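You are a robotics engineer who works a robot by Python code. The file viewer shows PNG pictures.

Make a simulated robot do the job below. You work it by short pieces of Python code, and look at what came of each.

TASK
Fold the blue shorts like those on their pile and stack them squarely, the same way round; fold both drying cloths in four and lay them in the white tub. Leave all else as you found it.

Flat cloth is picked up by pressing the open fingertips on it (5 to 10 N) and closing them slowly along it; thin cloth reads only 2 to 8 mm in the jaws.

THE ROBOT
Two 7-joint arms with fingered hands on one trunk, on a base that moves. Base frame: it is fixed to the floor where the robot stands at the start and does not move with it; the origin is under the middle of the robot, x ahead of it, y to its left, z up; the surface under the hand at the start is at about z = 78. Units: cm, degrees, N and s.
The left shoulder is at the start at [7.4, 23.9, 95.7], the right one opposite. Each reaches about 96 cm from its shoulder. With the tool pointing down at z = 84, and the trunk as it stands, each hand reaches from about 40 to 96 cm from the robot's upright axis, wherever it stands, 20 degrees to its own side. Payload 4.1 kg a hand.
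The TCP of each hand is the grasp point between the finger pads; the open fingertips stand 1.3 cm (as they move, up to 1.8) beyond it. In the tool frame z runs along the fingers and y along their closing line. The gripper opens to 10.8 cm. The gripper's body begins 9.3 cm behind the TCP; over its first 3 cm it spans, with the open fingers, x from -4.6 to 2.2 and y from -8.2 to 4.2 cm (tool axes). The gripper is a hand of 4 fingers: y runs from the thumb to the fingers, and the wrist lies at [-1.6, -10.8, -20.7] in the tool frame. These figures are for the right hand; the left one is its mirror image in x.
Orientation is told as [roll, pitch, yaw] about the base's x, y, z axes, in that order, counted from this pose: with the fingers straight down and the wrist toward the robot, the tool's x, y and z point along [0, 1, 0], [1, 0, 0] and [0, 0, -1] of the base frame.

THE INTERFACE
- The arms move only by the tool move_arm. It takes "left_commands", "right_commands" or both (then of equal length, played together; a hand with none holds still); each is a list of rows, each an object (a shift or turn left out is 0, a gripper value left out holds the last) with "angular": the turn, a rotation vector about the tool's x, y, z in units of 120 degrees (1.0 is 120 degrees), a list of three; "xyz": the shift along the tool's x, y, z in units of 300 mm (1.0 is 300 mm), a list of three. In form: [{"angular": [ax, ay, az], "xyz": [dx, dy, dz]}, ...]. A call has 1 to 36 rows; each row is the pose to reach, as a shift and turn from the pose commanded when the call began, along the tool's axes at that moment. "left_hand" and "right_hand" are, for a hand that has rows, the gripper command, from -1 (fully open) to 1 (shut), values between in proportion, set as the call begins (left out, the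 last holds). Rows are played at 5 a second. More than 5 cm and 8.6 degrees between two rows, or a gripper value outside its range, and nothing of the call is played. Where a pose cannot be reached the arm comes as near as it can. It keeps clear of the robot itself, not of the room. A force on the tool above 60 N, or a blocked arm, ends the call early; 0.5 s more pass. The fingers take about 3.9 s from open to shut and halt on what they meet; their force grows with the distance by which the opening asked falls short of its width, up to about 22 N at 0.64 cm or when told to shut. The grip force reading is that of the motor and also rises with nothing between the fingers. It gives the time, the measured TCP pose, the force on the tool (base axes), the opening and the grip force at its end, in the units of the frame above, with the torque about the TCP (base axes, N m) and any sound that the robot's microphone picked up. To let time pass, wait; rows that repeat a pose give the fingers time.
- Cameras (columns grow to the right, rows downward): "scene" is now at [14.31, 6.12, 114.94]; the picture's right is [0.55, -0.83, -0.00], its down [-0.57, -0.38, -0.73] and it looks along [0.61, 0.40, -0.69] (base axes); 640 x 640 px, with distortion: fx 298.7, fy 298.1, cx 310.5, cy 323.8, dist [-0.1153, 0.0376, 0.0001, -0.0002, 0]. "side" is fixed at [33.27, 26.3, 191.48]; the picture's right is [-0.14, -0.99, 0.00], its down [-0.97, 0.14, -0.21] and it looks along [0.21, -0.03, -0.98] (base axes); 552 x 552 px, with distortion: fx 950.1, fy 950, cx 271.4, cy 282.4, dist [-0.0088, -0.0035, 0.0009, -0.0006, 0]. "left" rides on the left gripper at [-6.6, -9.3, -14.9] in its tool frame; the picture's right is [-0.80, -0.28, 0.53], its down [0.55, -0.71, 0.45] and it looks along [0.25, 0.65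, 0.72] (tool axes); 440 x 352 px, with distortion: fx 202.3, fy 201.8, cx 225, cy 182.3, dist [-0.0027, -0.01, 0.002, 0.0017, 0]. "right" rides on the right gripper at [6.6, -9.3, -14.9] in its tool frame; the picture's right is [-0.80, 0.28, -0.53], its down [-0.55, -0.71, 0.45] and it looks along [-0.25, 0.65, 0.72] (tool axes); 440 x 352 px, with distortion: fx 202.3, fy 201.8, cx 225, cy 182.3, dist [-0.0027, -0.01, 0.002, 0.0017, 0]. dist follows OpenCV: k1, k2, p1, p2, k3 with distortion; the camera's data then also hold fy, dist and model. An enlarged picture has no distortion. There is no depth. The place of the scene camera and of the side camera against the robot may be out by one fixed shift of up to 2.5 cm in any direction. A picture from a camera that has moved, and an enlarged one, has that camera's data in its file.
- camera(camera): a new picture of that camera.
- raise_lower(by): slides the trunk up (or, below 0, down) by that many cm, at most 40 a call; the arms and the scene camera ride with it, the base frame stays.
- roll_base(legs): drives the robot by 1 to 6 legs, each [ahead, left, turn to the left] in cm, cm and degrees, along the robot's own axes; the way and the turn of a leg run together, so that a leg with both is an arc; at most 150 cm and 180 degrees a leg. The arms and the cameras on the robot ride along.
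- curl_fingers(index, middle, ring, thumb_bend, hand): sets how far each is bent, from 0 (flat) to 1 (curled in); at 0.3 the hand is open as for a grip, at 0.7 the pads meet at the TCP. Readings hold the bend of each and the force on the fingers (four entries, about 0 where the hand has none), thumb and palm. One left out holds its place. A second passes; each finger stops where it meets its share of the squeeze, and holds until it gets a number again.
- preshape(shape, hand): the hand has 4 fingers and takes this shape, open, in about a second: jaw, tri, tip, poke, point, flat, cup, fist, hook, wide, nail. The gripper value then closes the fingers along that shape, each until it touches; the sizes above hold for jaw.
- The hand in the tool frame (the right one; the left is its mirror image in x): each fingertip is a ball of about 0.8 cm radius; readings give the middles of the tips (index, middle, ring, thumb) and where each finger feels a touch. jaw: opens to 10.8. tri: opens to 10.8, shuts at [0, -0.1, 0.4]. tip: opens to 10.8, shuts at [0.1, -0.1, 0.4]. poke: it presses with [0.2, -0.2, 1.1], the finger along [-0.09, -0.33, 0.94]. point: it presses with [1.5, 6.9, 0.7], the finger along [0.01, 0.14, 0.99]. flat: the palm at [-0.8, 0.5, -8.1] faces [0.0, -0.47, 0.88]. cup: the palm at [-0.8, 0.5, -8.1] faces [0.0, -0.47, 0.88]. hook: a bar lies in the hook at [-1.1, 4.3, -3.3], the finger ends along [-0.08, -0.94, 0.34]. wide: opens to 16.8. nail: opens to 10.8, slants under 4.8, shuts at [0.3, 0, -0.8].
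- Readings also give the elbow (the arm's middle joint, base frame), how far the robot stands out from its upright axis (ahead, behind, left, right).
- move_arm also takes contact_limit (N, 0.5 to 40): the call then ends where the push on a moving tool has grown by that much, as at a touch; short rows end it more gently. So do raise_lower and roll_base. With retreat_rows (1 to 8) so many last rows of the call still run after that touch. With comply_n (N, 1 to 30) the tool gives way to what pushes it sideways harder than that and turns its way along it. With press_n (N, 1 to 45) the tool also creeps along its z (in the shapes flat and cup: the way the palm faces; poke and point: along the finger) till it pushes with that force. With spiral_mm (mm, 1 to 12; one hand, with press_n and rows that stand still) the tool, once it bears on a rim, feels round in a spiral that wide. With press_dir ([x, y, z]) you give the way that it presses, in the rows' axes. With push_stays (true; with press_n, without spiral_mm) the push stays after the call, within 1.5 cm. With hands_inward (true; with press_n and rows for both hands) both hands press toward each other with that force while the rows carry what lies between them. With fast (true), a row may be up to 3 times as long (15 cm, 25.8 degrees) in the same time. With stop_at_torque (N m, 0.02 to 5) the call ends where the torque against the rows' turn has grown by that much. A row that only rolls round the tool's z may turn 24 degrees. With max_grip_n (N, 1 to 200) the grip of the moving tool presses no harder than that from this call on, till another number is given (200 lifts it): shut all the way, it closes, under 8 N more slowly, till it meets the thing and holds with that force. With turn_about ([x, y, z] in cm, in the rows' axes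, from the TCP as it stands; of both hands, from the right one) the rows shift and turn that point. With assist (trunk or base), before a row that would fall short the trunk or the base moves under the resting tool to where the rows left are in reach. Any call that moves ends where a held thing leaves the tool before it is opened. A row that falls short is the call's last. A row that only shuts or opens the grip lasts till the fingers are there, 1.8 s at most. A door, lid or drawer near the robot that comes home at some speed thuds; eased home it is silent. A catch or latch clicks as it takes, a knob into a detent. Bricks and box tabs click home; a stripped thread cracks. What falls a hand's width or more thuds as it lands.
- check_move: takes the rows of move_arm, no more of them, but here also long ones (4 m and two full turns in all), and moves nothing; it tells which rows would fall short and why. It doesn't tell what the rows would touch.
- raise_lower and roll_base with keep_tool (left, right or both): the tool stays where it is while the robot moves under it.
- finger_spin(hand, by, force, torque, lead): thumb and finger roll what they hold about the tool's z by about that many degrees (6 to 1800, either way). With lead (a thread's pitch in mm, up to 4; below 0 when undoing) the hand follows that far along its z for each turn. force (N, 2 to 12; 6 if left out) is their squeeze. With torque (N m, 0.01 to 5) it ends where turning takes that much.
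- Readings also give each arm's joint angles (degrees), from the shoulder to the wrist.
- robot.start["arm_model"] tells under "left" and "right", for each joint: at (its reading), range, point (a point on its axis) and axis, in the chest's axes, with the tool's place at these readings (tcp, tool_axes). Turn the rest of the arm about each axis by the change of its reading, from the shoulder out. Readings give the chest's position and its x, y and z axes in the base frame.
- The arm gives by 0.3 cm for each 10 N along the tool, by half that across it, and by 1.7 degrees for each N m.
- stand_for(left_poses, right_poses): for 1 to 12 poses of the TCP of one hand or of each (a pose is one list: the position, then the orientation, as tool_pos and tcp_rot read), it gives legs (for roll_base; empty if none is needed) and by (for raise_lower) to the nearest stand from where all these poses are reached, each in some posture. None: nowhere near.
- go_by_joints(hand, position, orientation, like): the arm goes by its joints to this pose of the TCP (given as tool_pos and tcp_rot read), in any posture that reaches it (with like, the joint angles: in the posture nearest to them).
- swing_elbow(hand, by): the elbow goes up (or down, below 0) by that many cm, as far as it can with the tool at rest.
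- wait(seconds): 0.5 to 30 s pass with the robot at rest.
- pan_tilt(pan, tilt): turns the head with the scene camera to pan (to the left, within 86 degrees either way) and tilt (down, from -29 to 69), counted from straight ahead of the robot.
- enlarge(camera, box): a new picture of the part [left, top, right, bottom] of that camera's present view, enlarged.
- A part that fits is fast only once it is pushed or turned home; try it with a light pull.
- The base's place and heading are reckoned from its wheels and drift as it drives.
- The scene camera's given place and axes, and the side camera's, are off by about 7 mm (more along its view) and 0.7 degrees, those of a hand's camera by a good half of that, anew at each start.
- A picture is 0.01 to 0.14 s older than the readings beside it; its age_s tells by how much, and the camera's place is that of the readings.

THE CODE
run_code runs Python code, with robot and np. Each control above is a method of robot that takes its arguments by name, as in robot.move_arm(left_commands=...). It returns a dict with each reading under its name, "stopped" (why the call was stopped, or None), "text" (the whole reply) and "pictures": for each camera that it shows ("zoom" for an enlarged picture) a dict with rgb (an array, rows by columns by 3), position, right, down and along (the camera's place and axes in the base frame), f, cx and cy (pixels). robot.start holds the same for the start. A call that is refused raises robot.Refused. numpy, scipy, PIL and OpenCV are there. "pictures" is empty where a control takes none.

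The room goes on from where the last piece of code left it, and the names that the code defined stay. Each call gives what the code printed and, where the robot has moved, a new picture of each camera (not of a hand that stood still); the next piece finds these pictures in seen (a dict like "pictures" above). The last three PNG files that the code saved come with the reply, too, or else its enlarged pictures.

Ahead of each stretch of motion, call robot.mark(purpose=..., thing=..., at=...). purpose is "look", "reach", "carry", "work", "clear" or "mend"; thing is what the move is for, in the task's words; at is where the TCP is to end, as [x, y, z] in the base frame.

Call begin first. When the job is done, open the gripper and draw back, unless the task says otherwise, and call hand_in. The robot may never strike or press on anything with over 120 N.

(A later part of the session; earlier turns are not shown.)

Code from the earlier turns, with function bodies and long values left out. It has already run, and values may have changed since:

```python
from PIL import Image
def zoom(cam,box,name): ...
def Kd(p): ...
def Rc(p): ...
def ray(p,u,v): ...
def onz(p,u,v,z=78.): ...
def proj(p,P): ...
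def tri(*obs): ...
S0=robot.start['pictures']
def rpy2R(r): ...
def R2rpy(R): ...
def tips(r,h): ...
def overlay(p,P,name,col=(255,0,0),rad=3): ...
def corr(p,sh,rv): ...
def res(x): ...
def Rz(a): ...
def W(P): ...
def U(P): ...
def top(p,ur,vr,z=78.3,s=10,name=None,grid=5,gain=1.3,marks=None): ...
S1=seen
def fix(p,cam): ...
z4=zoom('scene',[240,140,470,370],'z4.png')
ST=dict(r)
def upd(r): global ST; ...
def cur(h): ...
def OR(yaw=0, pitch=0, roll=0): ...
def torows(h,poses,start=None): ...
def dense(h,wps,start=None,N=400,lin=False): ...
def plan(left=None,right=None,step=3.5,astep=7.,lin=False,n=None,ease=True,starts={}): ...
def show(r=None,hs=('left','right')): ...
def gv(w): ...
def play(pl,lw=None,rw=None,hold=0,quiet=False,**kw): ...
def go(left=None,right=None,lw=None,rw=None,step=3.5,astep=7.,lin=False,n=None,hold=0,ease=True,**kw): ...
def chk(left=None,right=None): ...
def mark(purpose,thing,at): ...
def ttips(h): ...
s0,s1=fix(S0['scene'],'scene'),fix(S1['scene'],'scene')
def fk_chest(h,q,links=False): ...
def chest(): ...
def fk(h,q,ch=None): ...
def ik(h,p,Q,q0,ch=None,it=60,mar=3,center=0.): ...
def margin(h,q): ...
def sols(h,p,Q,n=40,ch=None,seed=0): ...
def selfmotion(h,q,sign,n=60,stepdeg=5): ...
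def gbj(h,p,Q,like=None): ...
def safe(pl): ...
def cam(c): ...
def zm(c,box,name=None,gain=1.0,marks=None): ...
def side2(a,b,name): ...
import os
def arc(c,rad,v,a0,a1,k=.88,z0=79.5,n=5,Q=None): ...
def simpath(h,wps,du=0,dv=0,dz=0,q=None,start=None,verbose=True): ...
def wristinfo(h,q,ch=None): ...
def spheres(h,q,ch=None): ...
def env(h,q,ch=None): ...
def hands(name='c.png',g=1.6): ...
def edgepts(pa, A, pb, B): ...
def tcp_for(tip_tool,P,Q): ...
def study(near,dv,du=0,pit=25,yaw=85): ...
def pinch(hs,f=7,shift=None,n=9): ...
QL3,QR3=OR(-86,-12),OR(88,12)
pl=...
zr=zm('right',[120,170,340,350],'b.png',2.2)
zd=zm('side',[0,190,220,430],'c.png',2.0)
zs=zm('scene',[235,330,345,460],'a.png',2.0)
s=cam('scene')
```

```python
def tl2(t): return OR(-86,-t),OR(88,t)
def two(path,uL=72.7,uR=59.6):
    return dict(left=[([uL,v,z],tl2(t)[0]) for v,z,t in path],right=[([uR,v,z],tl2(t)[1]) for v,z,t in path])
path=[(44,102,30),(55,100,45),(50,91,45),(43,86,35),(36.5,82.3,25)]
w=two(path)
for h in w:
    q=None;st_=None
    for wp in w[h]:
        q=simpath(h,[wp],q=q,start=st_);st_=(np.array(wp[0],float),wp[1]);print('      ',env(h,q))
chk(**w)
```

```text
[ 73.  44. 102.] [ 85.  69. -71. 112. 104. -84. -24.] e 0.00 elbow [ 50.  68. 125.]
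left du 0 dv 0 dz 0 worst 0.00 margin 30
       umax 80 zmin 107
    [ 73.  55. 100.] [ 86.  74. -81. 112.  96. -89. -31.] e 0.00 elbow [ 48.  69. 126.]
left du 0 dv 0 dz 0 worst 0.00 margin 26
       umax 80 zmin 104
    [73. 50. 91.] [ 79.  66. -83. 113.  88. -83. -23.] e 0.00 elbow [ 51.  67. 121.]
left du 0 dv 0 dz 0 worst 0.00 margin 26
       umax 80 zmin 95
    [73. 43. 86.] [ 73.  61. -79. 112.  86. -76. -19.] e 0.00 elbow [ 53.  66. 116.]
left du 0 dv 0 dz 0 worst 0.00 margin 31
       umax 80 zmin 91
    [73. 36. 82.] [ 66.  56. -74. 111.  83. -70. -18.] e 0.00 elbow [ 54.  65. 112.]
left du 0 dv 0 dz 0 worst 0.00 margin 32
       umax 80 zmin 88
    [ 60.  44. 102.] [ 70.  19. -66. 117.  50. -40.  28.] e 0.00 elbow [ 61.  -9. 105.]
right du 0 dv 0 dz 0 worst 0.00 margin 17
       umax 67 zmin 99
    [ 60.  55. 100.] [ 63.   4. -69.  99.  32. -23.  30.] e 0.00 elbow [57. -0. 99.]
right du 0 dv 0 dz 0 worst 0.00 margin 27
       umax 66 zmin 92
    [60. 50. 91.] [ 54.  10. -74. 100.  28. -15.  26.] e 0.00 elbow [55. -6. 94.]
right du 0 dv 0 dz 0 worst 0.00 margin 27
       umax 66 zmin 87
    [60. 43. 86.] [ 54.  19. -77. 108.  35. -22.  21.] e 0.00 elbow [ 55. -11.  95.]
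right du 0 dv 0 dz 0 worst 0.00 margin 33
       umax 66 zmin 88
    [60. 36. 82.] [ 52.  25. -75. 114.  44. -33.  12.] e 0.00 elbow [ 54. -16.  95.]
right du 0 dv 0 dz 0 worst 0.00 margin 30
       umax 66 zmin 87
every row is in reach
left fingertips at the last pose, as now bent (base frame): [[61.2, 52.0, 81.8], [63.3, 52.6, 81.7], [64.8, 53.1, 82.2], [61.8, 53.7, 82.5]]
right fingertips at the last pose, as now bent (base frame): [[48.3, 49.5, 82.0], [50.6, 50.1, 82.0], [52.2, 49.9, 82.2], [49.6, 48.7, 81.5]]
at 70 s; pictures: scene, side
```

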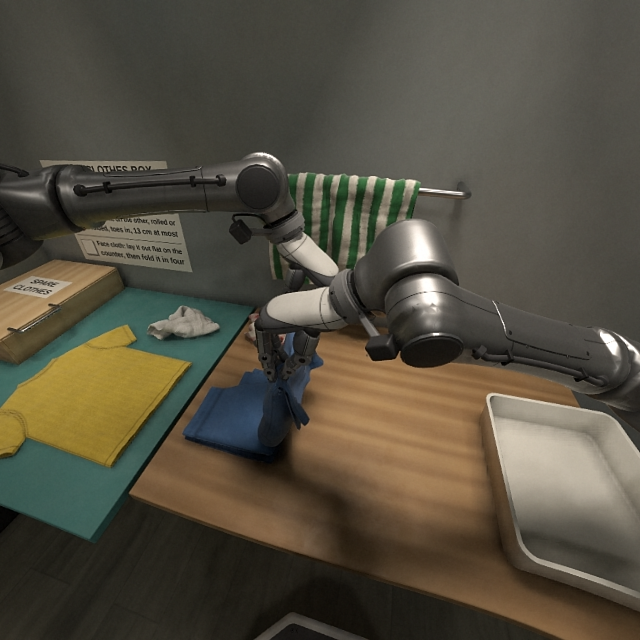

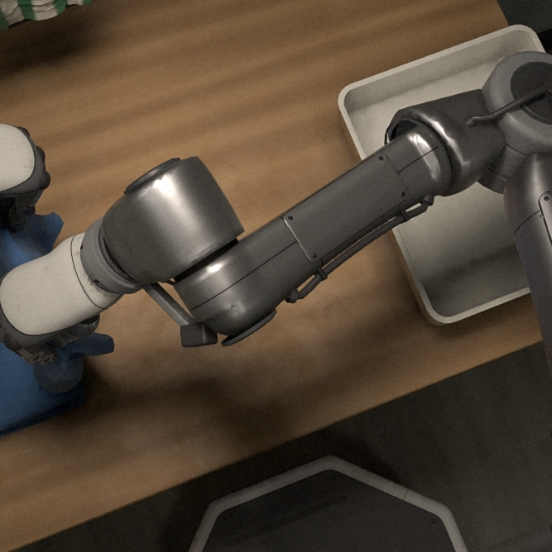

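```python
pl=plan(**two([(44,102.5,30),(54,101.5,48)],uL=72.9),step=3,astep=6)
if safe(pl): r=play(pl,hold=2)
zs=zm('scene',[130,290,310,490],'a.png',2.0)
zr=zm('right',[100,150,340,352],'b.png',2.2)
print(ST['left_joint angles'],ST['right_joint angles'])
```

```text
left pos [ 72.89  53.96 101.47] rpy [ -0.6  48.2 -86.6] F [-6.33 -2.39 -0.7 ] w 0.0 gf 21.8 [0.1, 0.0, 0.0, 0.1, 0.1, 0.1] elbow [ 48.87  68.18 126.9 ]
right pos [ 59.77  53.99 101.54] rpy [ -0.2 -47.9  88. ] F [ 5.8  -0.67  3.1 ] w 0.0 gf 21.9 [0.0, 0.1, 0.0, 0.1, 0.0, 0.0] elbow [54.33  0.12 94.4 ]
NOTE ["left joints allow a turn about the tool's z of: [160.0, -70.0]", "right joints allow a turn about the tool's z of: [20.0, -20.0]"]
[90.4, 71.8, -83.0, 111.7, 97.0, -92.2, -28.6] [55.7, 1.4, -60.2, 103.0, 38.8, -29.6, 14.7]
at 72 s; pictures: scene, right, left, side, a.png, b.png
```

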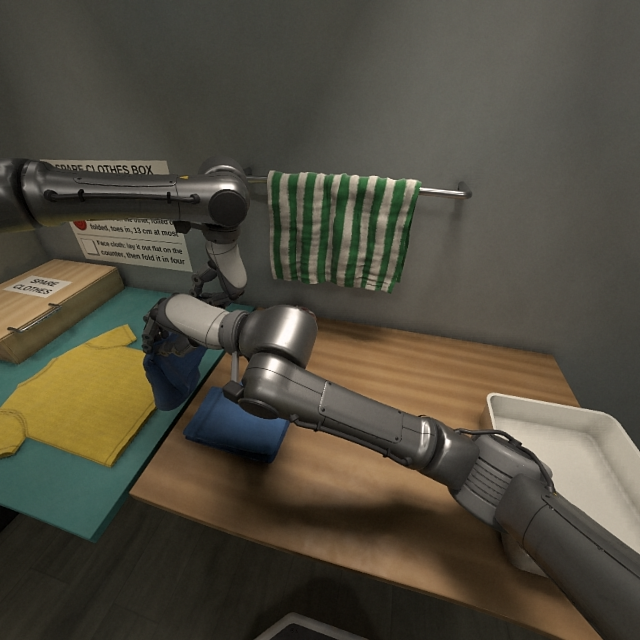

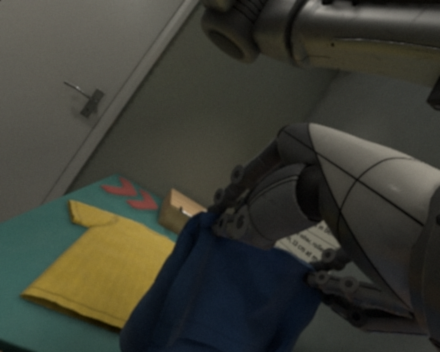

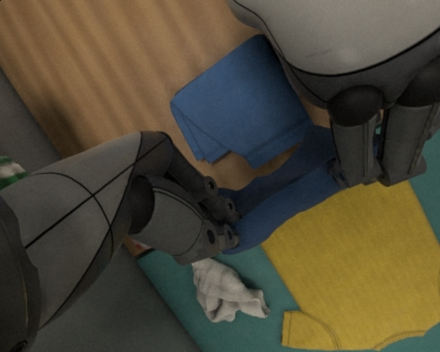

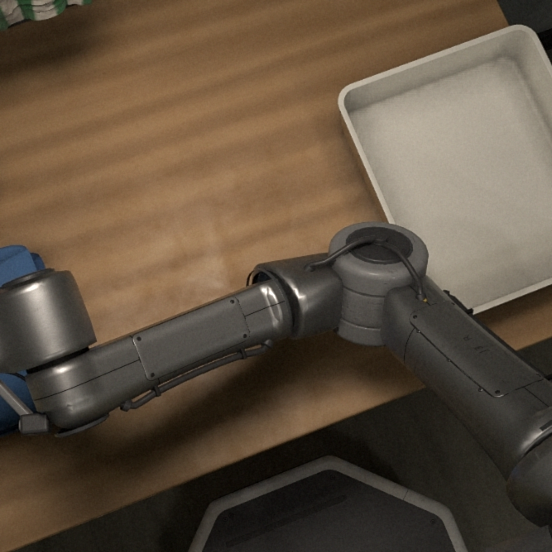

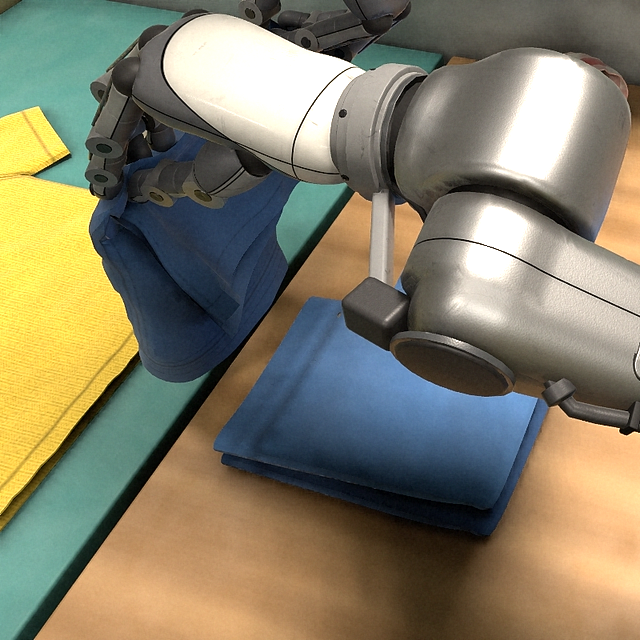

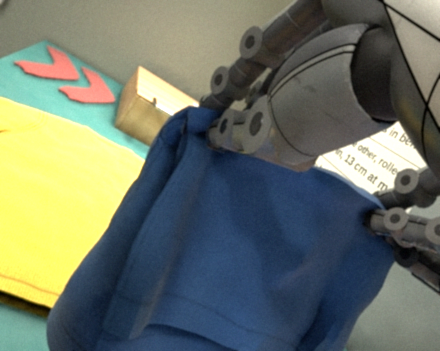

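```python
def onu(p,x,y,u):
    o,r_=ray(p,x,y);o=U(o);r_=U(r_);return o+r_*(u-o[0])/r_[0]
def onv(p,x,y,v):
    o,r_=ray(p,x,y);o=U(o);r_=U(r_);return o+r_*(v-o[1])/r_[1]
P,e=tri((zs,232,338),(zr,131,340));print('hem',U(P),e)
for u in(57,58,59): print(u,onu(zs,232,338,u),onu(zs,175,381,u))
zl=zm('left',[170,80,390,280],'a.png',2.0)
```

```text
hem [58.86 49.87 91.75] [1.21, 1.21]
57 [57.   48.92 92.47] [57.   54.72 86.26]
58 [58.   50.05 90.82] [58.   56.08 84.37]
59 [59.   51.18 89.18] [59.   57.44 82.48]
at 74 s; pictures: a.png
```

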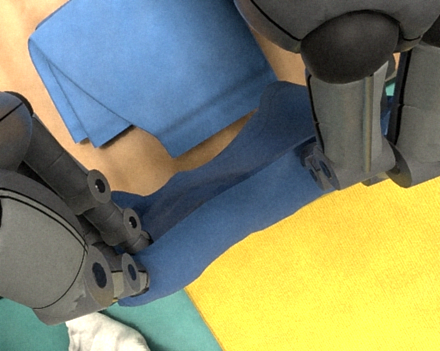

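```python
pl=plan(**two([(57.5,98,48),(56.6,94.5,48),(54.8,91.8,48),(52.5,90.5,48)],uL=72.5,uR=59.8),step=1.6,astep=6)
if safe(pl): r=play(pl)
zs=zm('scene',[130,310,310,490],'a.png',2.0)
zl=zm('left',[130,40,440,340],'b.png',2.0)
print(ST['right_joint angles'],env('right',ST['right_joint angles']))
```

```text
left pos [72.65 52.54 90.5 ] rpy [  0.   48.2 -86.1] F [-1.1 -2.   1.2] w 0.0 gf 22.2 [0.1, 0.1, 0.0, 0.0, 0.0, 0.0] elbow [ 50.79  67.61 121.7 ]
right pos [59.81 52.58 90.48] rpy [ -0.  -48.3  87.9] F [2.87 1.26 1.5 ] w 0.0 gf 21.5 [0.0, 0.0, 0.0, 0.1, 0.0, 0.1] elbow [52.59 -3.27 91.6 ]
NOTE ["left joints allow a turn about the tool's z of: [160.0, -70.0]", "right joints allow a turn about the tool's z of: [20.0, -80.0]"]
[50.5, 5.4, -71.5, 96.6, 32.7, -14.0, 16.3] umax 66 zmin 85
at 77 s; pictures: scene, right, left, side, a.png, b.png
```

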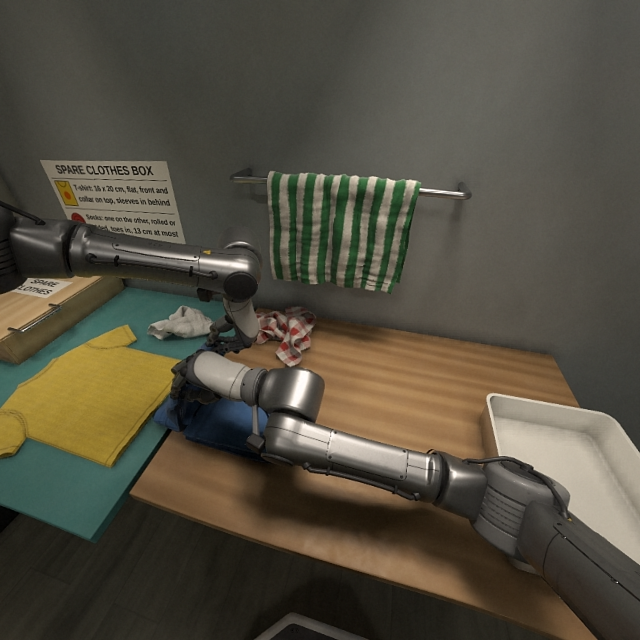

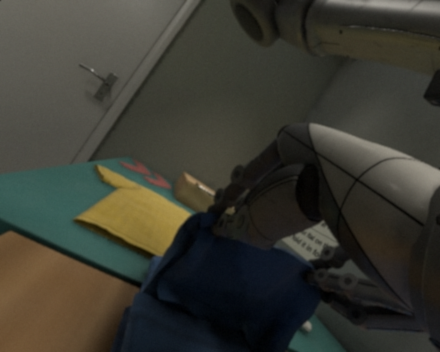

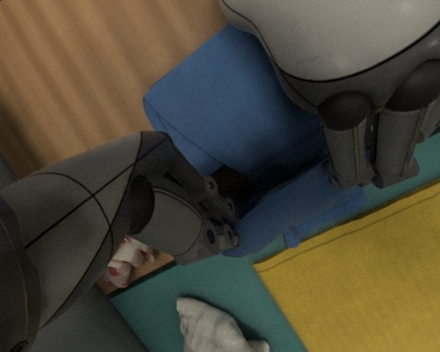

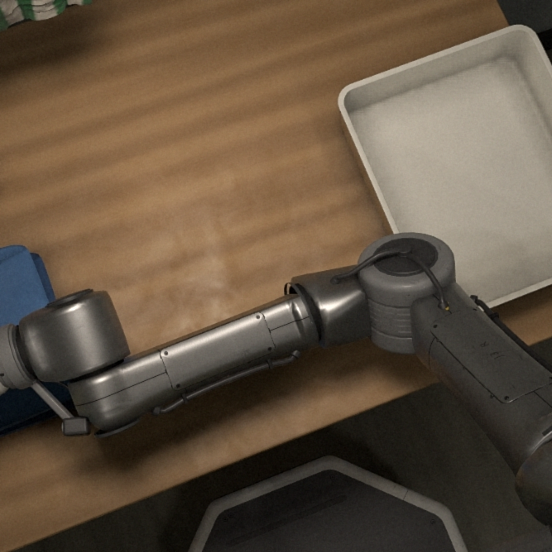

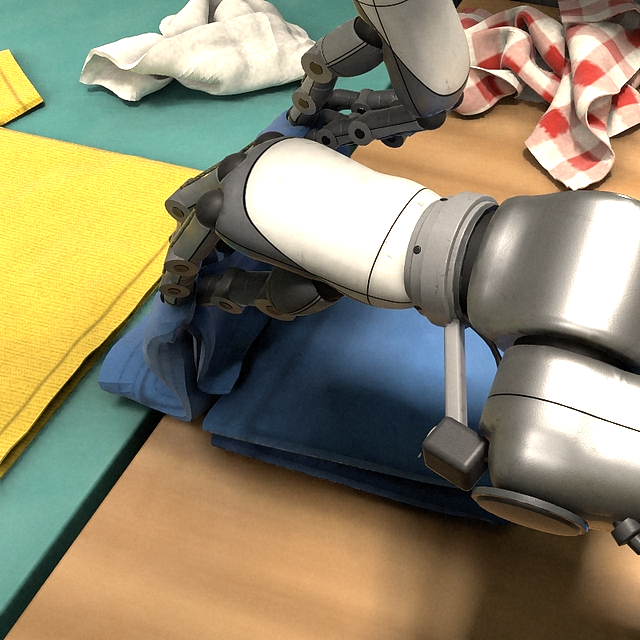

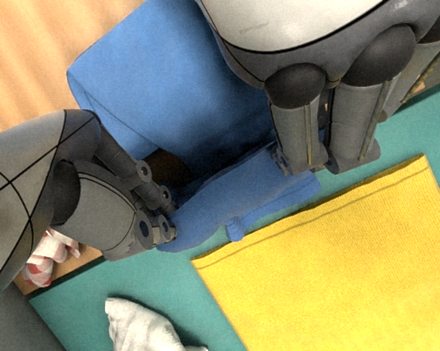

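```python
pl=plan(**two([(47.5,89.5,44),(42.5,86.8,37),(38.5,84,30)],uL=72.5,uR=59.8),step=1.5,astep=6)
if safe(pl): r=play(pl)
zs=zm('scene',[160,330,320,490],'a.png',2.0)
top(cam('scene'),(45,90),(25,65),z=80.8,s=16,name='b.png',gain=1.8)
zl=zm('left',[130,100,440,352],'c.png',2.0)
print(ST['right_joint angles'],env('right',ST['right_joint angles']))
```

```text
left pos [72.49 38.41 84.11] rpy [  0.2  29.9 -85.7] F [-3.15 -2.43  1.3 ] w 0.0 gf 22.0 [0.0, 0.1, 0.1, 0.0, 0.0, 0.0] elbow [ 54.12  64.34 116.6 ]
right pos [59.78 38.39 83.96] rpy [  0.  -29.8  88.1] F [4.59 1.57 1.9 ] w 0.0 gf 21.9 [0.0, 0.1, 0.0, 0.1, 0.0, 0.0] elbow [ 55.18 -15.2   96.2 ]
NOTE ["left joints allow a turn about the tool's z of: [160.0, -70.0]", "right joints allow a turn about the tool's z of: [70.0, -90.0]"]
[54.3, 24.9, -78.7, 113.0, 38.1, -24.9, 19.7] umax 66 zmin 88
at 80 s; pictures: scene, right, left, side, a.png, b.png, c.png
```

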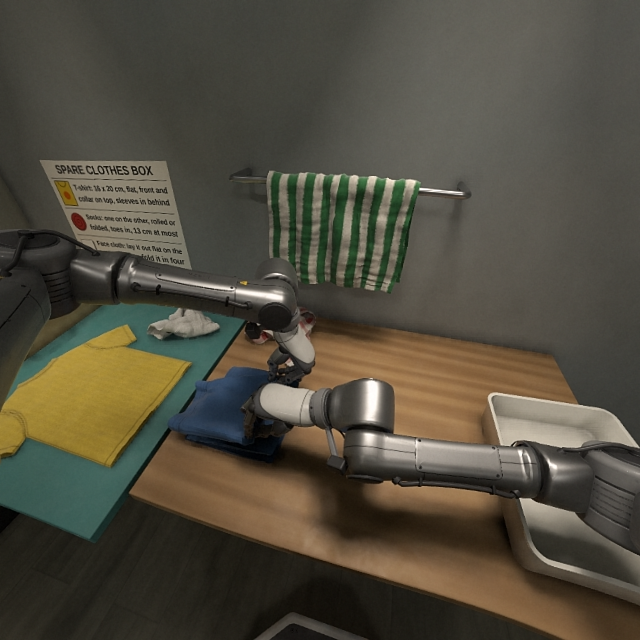

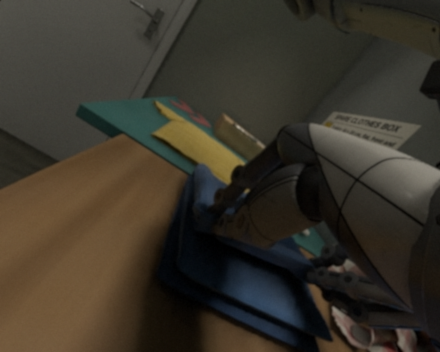

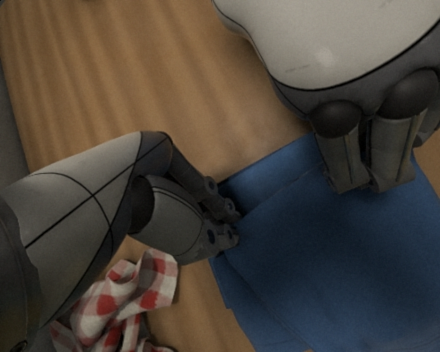

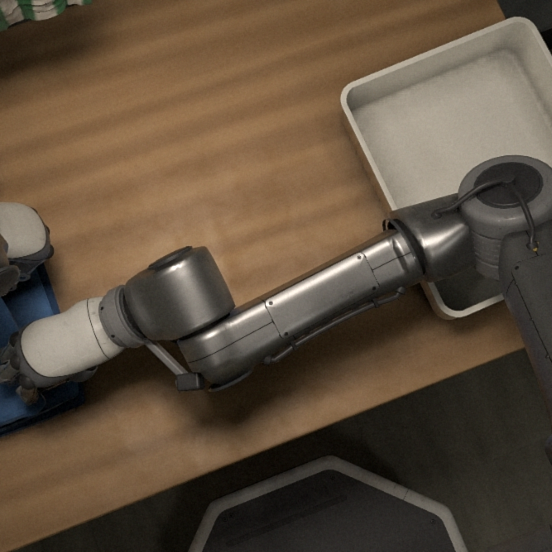

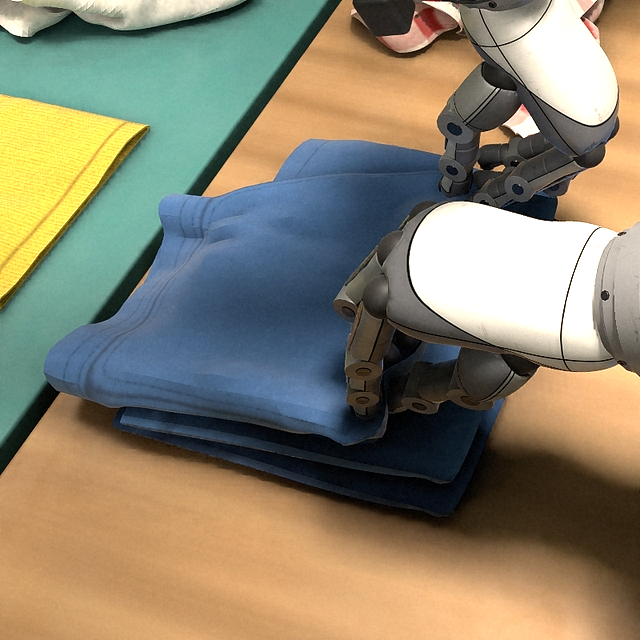

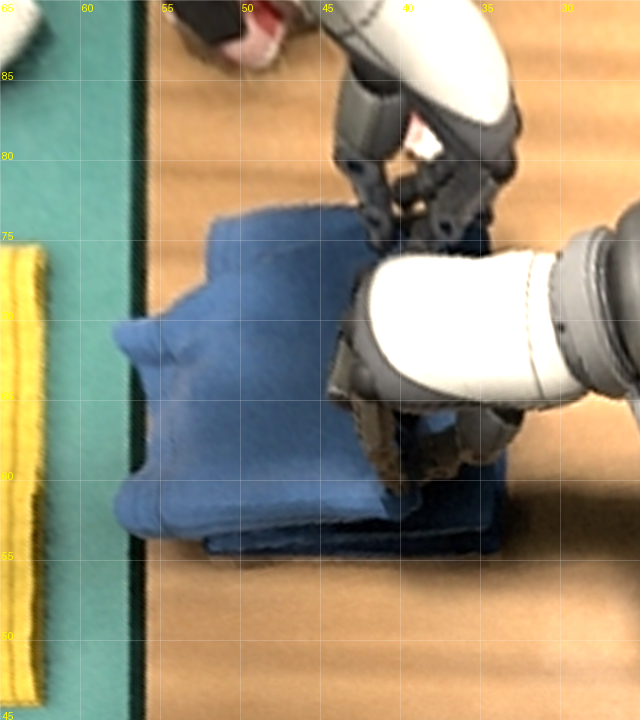

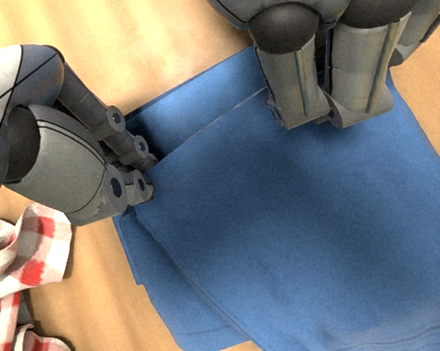

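```python
r=upd(robot.swing_elbow(hand='right',by=5));show(r,('right',))
pl=plan(**two([(36.6,83.3,30),(35.0,82.7,30)],uL=72.4,uR=59.8),step=1.0,astep=6)
if safe(pl): r=play(pl)
zs=zm('scene',[160,330,320,490],'a.png',2.0)
top(cam('scene'),(45,90),(25,65),z=81.3,s=16,name='b.png',gain=1.8)
top(cam('left'),(45,90),(25,65),z=81.3,s=16,name='c.png',gain=1.8)
```

```text
right pos [59.79 38.41 83.97] rpy [  0.  -29.8  88.1] F [2.71 1.   1.2 ] w 0.0 gf 22.4 [0.0, 0.0, 0.0, 0.1, 0.0, 0.0] elbow [ 57.67 -15.08 100.7 ]
left pos [72.43 34.85 82.69] rpy [  0.1  29.9 -86.3] F [-0.28 -0.75  0.4 ] w 0.0 gf 22.3 [0.0, 0.0, 0.0, 0.0, 0.0, 0.0] elbow [ 55.81  61.98 115.2 ]
right pos [59.79 35.02 82.72] rpy [  0.  -29.9  88.1] F [1.37 1.83 1.9 ] w 0.0 gf 21.6 [0.1, 0.0, 0.0, 0.0, 0.0, 0.1] elbow [ 56.61 -18.22 100.5 ]
NOTE ["left joints allow a turn about the tool's z of: [160.0, -70.0]", "right joints allow a turn about the tool's z of: [100.0, -90.0]"]
at 84 s; pictures: scene, right, left, side, a.png, b.png, c.png
```

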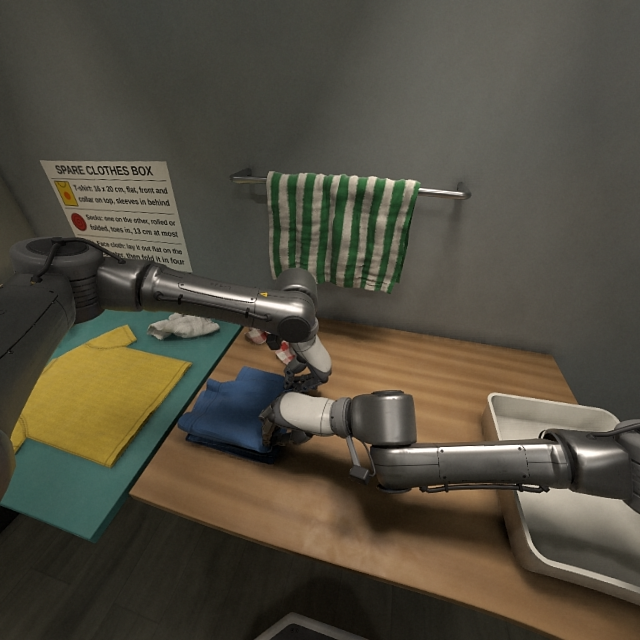

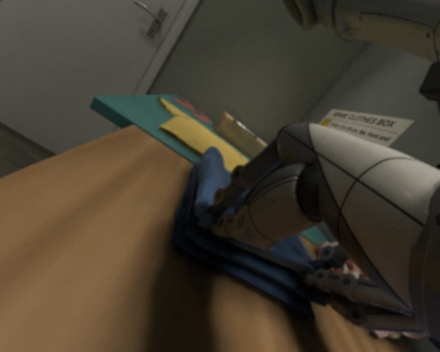

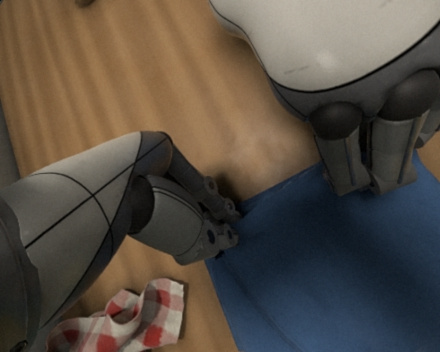

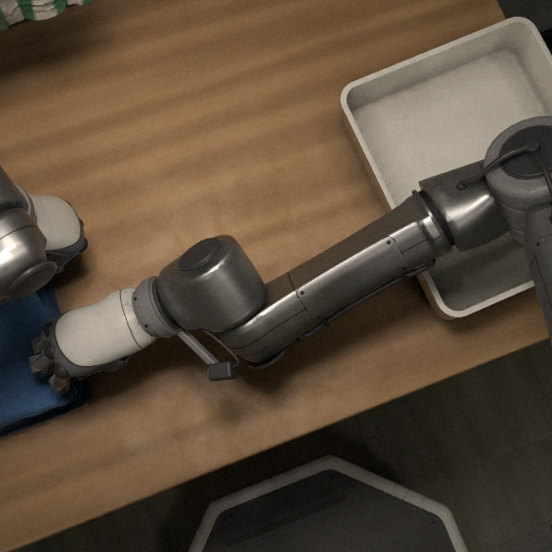

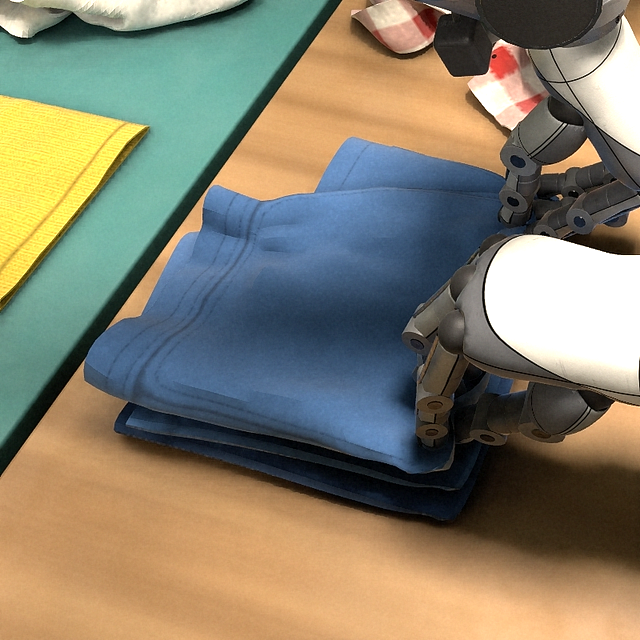

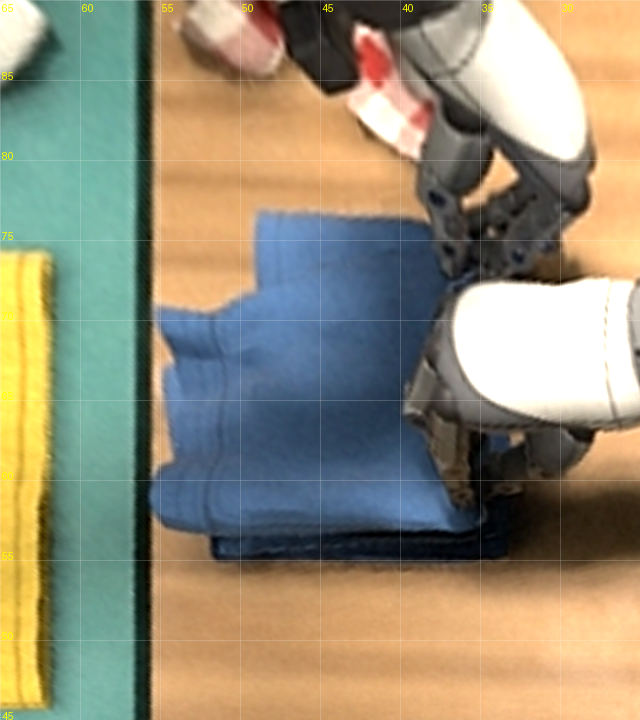

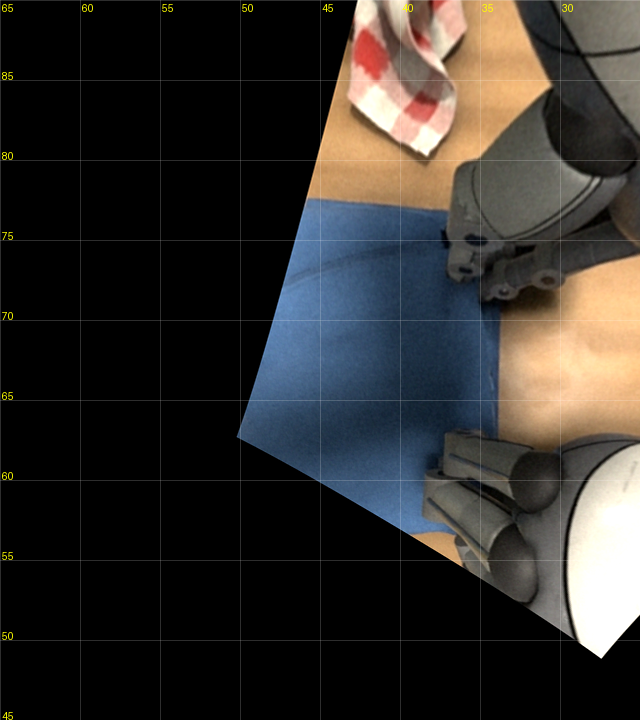

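```python
mark('clear','blue shorts',[72,28,96])
r=play({h:[cur(h)]*4 for h in('left','right')},lw=2.6,rw=2.6,quiet=True)
pl=plan(left=[([72.4,33,86],tl2(30)[0]),([73,30,96],OR(-75,-15))],right=[([59.8,33,86],tl2(30)[1]),([60,22,96],OR(70,15))],step=2.5)
if safe(pl): r=play(pl)
zs=zm('scene',[160,330,320,490],'a.png',1.8)
top(cam('scene'),(45,90),(25,65),z=81.3,s=16,name='b.png',gain=1.8)
```

```text
NOTE ["left joints allow a turn about the tool's z of: [160.0, -70.0]", "right joints allow a turn about the tool's z of: [100.0, -90.0]"]
left pos [72.97 29.95 95.95] rpy [ -0.   14.9 -74.9] F [ 0.66 -0.26  0.1 ] w 2.58 gf 0.1 [0.0, 0.1, 0.1, 0.0, 0.1, 0.0] elbow [ 54.07  64.15 120.6 ]
right pos [60.07 21.79 95.89] rpy [  0.1 -15.3  70. ] F [-0.69  0.99 -1.2 ] w 2.67 gf 0.0 [0.0, 0.0, 0.1, 0.1, 0.0, 0.0] elbow [ 55.97 -27.73 116.3 ]
NOTE ["left joints allow a turn about the tool's z of: [170.0, -160.0]", "right joints allow a turn about the tool's z of: [20.0, -140.0]"]
at 88 s; pictures: scene, right, left, side, a.png, b.png
```

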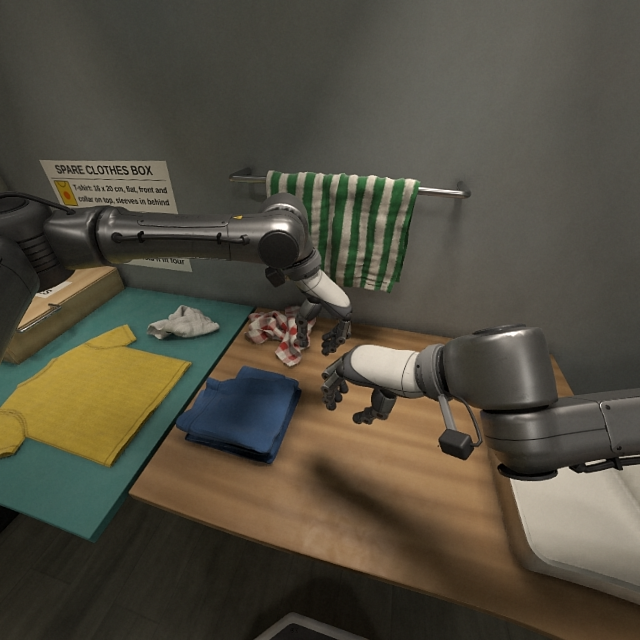

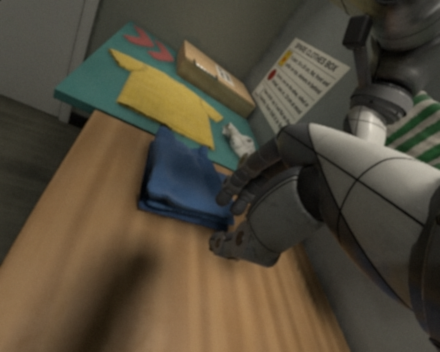

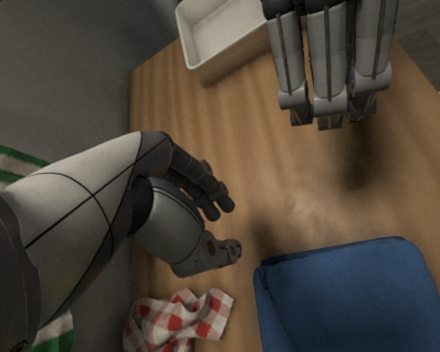

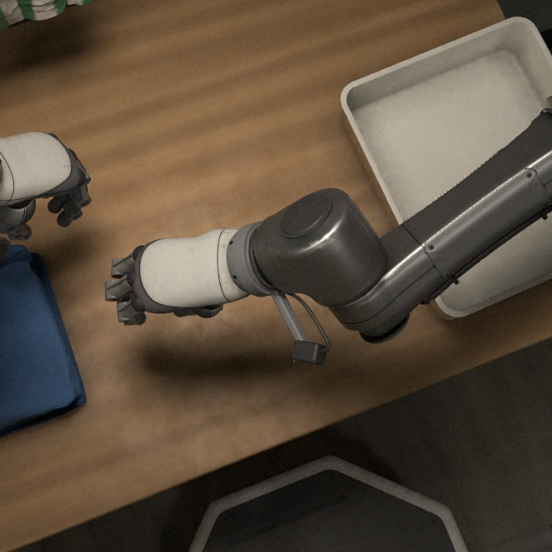

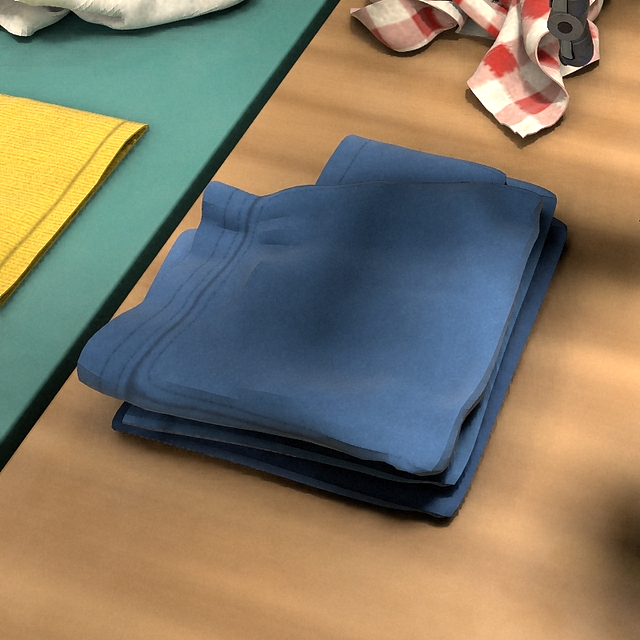

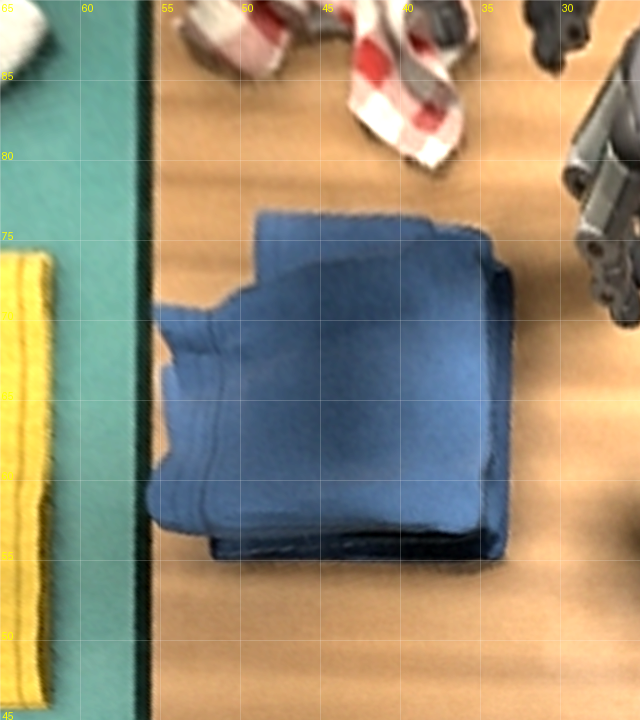

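```python
za_=zm('scene',[340,160,490,310],'a.png',1.6)
zb_=zm('scene',[215,150,365,300],'b.png',1.6)
zc_=zm('side',[0,0,110,110],'c.png',2.0)
print(U(za_['position']),U(S1['scene']['position']),U(S0['scene']['position']))
```

```text
[ 31.79  20.08 133.88] [ 20.87  20.11 135.95] [ 15.34   2.61 114.94]
at 88 s; pictures: a.png, b.png, c.png
```

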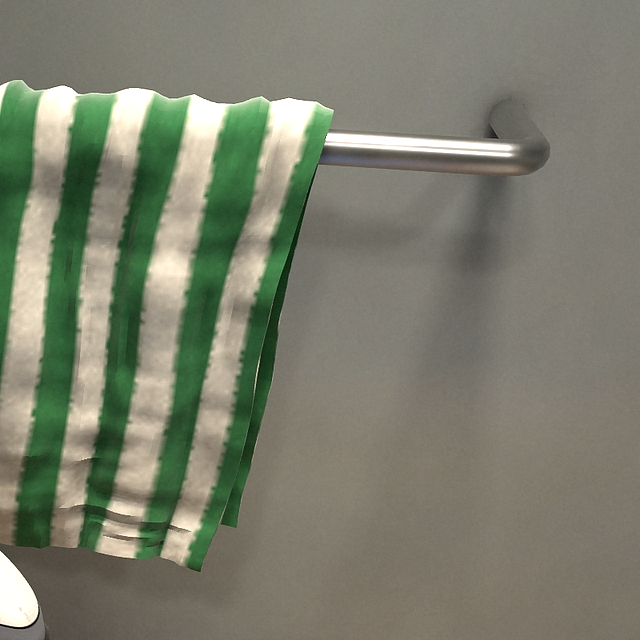

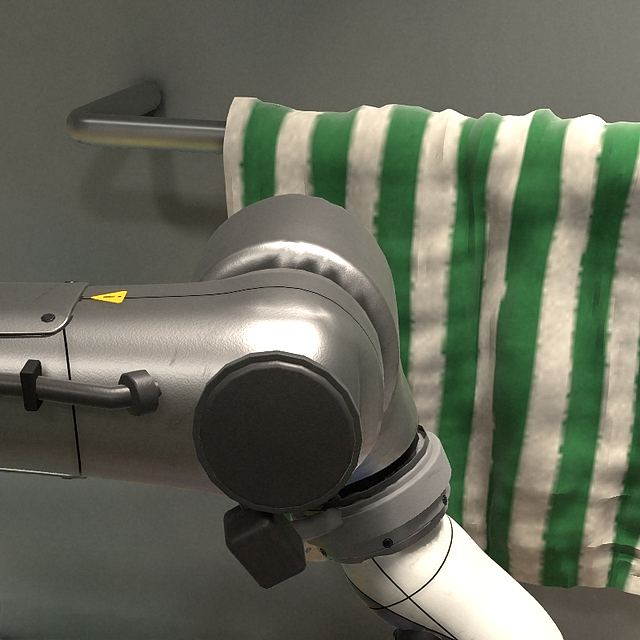

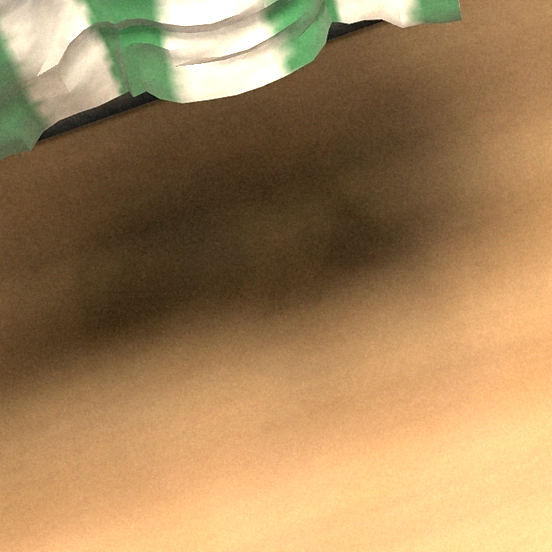

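```python
def crop(p,box,s,name,g=1.5,grid=10):
    I=Image.fromarray(np.clip(p['rgb']*g,0,255).astype(np.uint8)).crop(box).resize(((box[2]-box[0])*s,(box[3]-box[1])*s),Image.BICUBIC);I.save(name)
    q=dict(p);return q
crop(S0['scene'],(340,0,460,160),6,'a.png')
z4f=fix(z4,'scene')
P,e=tri((za_,200,571),(z4f,409,383),(s0,366,149),(zc_,461,20));print('front BR',U(P),e)
P,e=tri((za_,237,527),(z4f,431,357),(s0,377,140));print('back BR',U(P),e)
P,e=tri((za_,333,110),(s0,393,9.5));print('top R',U(P),e)
P,e=tri((zb_,234,97),(z4f,127,83),(s0,249,15));print('top L',U(P),e)
P,e=tri((za_,535,157),(z4f,605,134),(s0,441,21));print('rail R',U(P),e)
P,e=tri((zb_,82,126),(z4f,36,99),(s0,219,29));print('rail L',U(P),e)
for u in(96.5,97,97.5): print(u,onu(za_,400,134,u),onu(za_,400,167,u),onu(zb_,180,119,u),onu(zb_,180,150,u))
s=cam('scene');print('wall foot',U(onz(s,450,338,78)),U(onz(s,553,353,78)))
```

```text
front BR [93.61 16.99 97.01] [0.14, 0.27, 0.09, 0.34]
back BR [96.89 15.31 98.51] [0.09, 0.19, 0.27]
top R [ 95.95  15.06 121.54] [0.08, 0.08]
top L [ 95.88  46.24 121.74] [0.04, 0.07, 0.05]
rail R [ 96.17   5.75 119.88] [0.08, 0.09, 0.01]
rail L [ 97.26  55.69 119.78] [0.19, 0.22, 0.41]
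96.5 [ 96.5   11.82 120.52] [ 96.5   11.45 119.07] [ 96.5   49.67 120.46] [ 96.5   49.85 118.95]
97 [ 97.    11.76 120.42] [ 97.    11.38 118.96] [ 97.    49.9  120.36] [ 97.    50.08 118.83]
97.5 [ 97.5   11.7  120.32] [ 97.5   11.31 118.84] [ 97.5   50.12 120.26] [ 97.5   50.31 118.72]
wall foot [105.14  -3.02  78.  ] [105.98 -32.66  78.  ]
at 88 s; pictures: a.png
```

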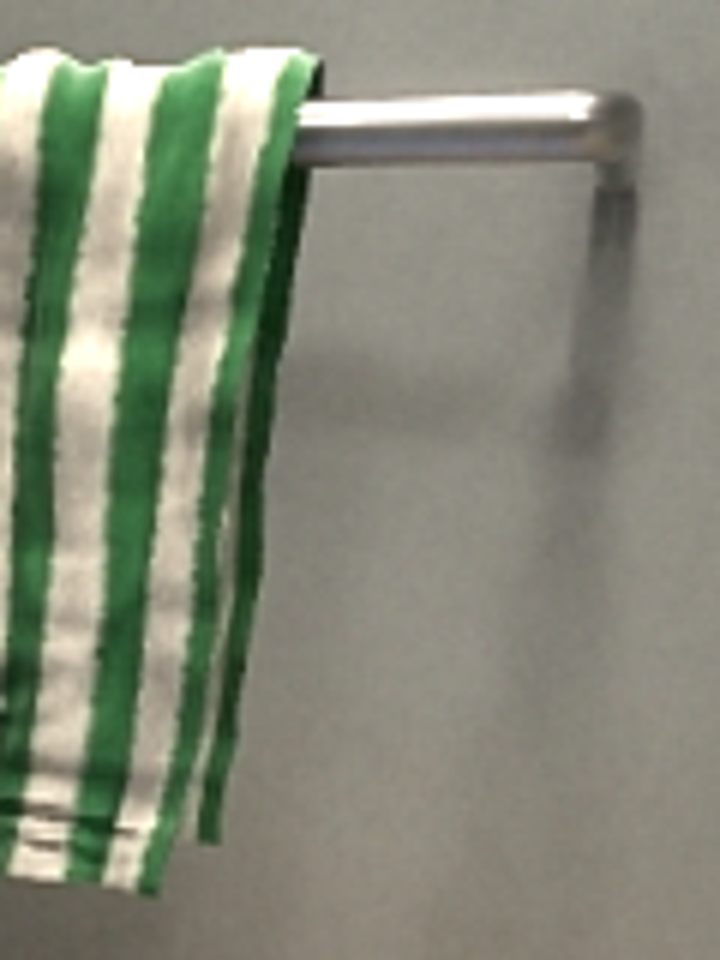

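```python
BAR=np.array([96.7,0,119.75])
Qb=OR(0,30);zt=Qb[:,2]
def barpose(v,d): return BAR+np.array([0,v,0])-zt*(d+0.4)
w=dict(left=[([76,37,112],OR(-40,8)),([84,42.5,126],OR(-10,25)),(barpose(43.4,6),Qb)],right=[([70,19,112],OR(40,22)),([83,17.9,126],OR(10,28)),(barpose(17.9,6),Qb)])
for h in w:
    q=simpath(h,w[h]+[(barpose(w[h][-1][0][1],0),Qb)]);print(env(h,q))
mark('reach','striped drying cloth',barpose(43.4,0))
pl=plan(**w,step=4)
if safe(pl): r=play(pl,lw=5,rw=5)
print(ST['left_joint angles'],ST['right_joint angles'])
hands()
```

```text
[ 76.  37. 111.] [ 74.  78. -53. 124.  86. -58.  27.] e 0.00 elbow [ 45.  72. 123.]
    [ 84.  42. 126.] [ 83.  78. -53. 117.  63. -65.  56.] e 0.00 elbow [ 45.  71. 126.]
    [ 93.  43. 125.] [ 83.  67. -57. 103.  46. -66.  62.] e 0.00 elbow [ 51.  67. 124.]
    [ 96.  43. 120.] [ 77.  62. -56.  99.  39. -63.  61.] e 0.00 elbow [ 53.  66. 120.]
left du 0 dv 0 dz 0 worst 0.00 margin 19
umax 94 zmin 114
    [ 69.  19. 111.] [ 80.  54. -64. 138.  43. -65.  70.] e 0.00 elbow [ 56. -27. 119.]
    [ 82.  18. 126.] [101.  47. -68. 114.  47. -81.  82.] e 0.00 elbow [ 58. -20. 130.]
    [ 93.  18. 125.] [ 99.  36. -69.  91.  39. -81.  78.] e 0.00 elbow [ 61. -14. 127.]
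    [ 97.  18. 120.] [ 91.  32. -65.  86.  31. -78.  75.] e 0.00 elbow [ 62. -12. 122.]
right du 0 dv 0 dz 0 worst 0.00 margin 2
umax 94 zmin 115
left pos [ 93.52  43.46 125.32] rpy [ -0.1 -29.9   0.2] F [ 0.47 -1.45  0.6 ] w 4.8 gf 0.1 [0.0, 0.0, 0.0, 0.0, 0.1, 0.0] elbow [ 50.18  67.24 126.1 ]
right pos [ 93.35  17.91 125.34] rpy [ -0.  -29.7  -0.1] F [-0.16  1.48  0.5 ] w 4.69 gf 0.1 [0.0, 0.1, 0.0, 0.1, 0.1, 0.0] elbow [ 58.98 -14.36 131.9 ]
NOTE ["left joints allow a turn about the tool's z of: [120.0, -150.0]", "right joints allow a turn about the tool's z of: [90.0, -120.0]"]
[87.2, 68.8, -63.3, 103.6, 46.6, -63.9, 65.2] [105.9, 39.7, -79.6, 93.1, 44.2, -75.4, 85.2]
at 92 s; pictures: scene, right, left, side, c.png
```

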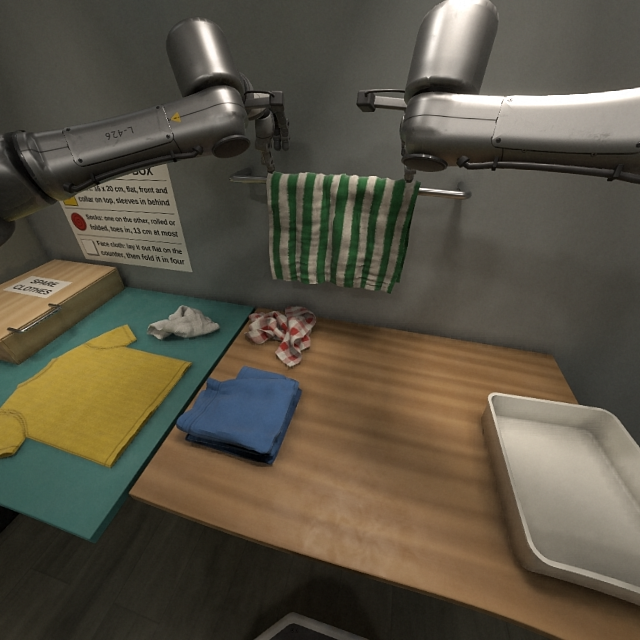

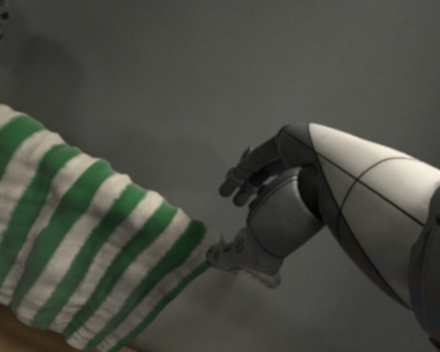

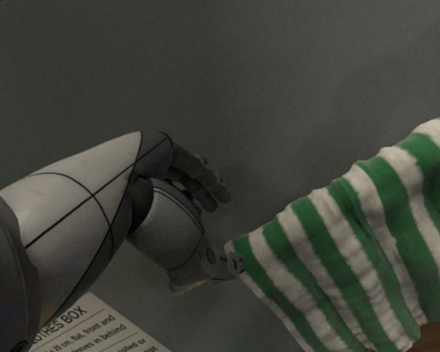

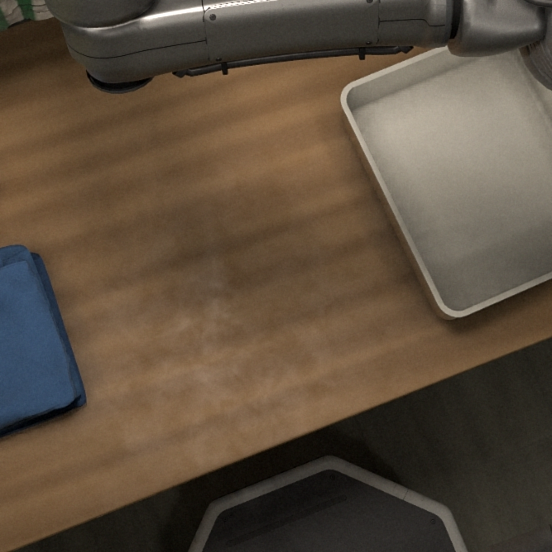

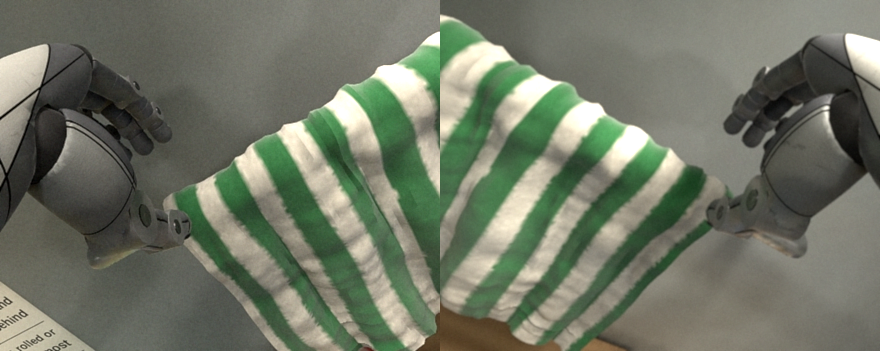

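```python
zl=zm('left',[130,100,400,352]);zr=zm('right',[40,100,310,352])
P,e=tri((zl,167,197),(zb_,234,97),(z4f,127,83));print(U(P),e,onv(zl,167,197,46.2))
P,e=tri((zr,289,190),(za_,333,110));print(U(P),e,onv(zr,289,190,15.1))
mk=[[96.7,v,z] for v in(15.1,20,25,30,35,40,46.2) for z in(119.75,121.5)]
zm('left',[180,130,400,330],'_a.png',1.6,mk);zm('right',[40,130,260,330],'_b.png',1.6,mk);side2('_a.png','_b.png','c.png');os.remove('_a.png');os.remove('_b.png')
zk1=zm('scene',[235,290,325,380],'a.png',1.7)
```

```text
[ 96.39  46.33 121.61] [0.25, 0.15, 0.11] [ 96.66  46.2  121.42]
[ 97.36  15.03 121.21] [0.02, 0.02] [ 97.23  15.1  121.27]
at 92 s; pictures: c.png, a.png
```

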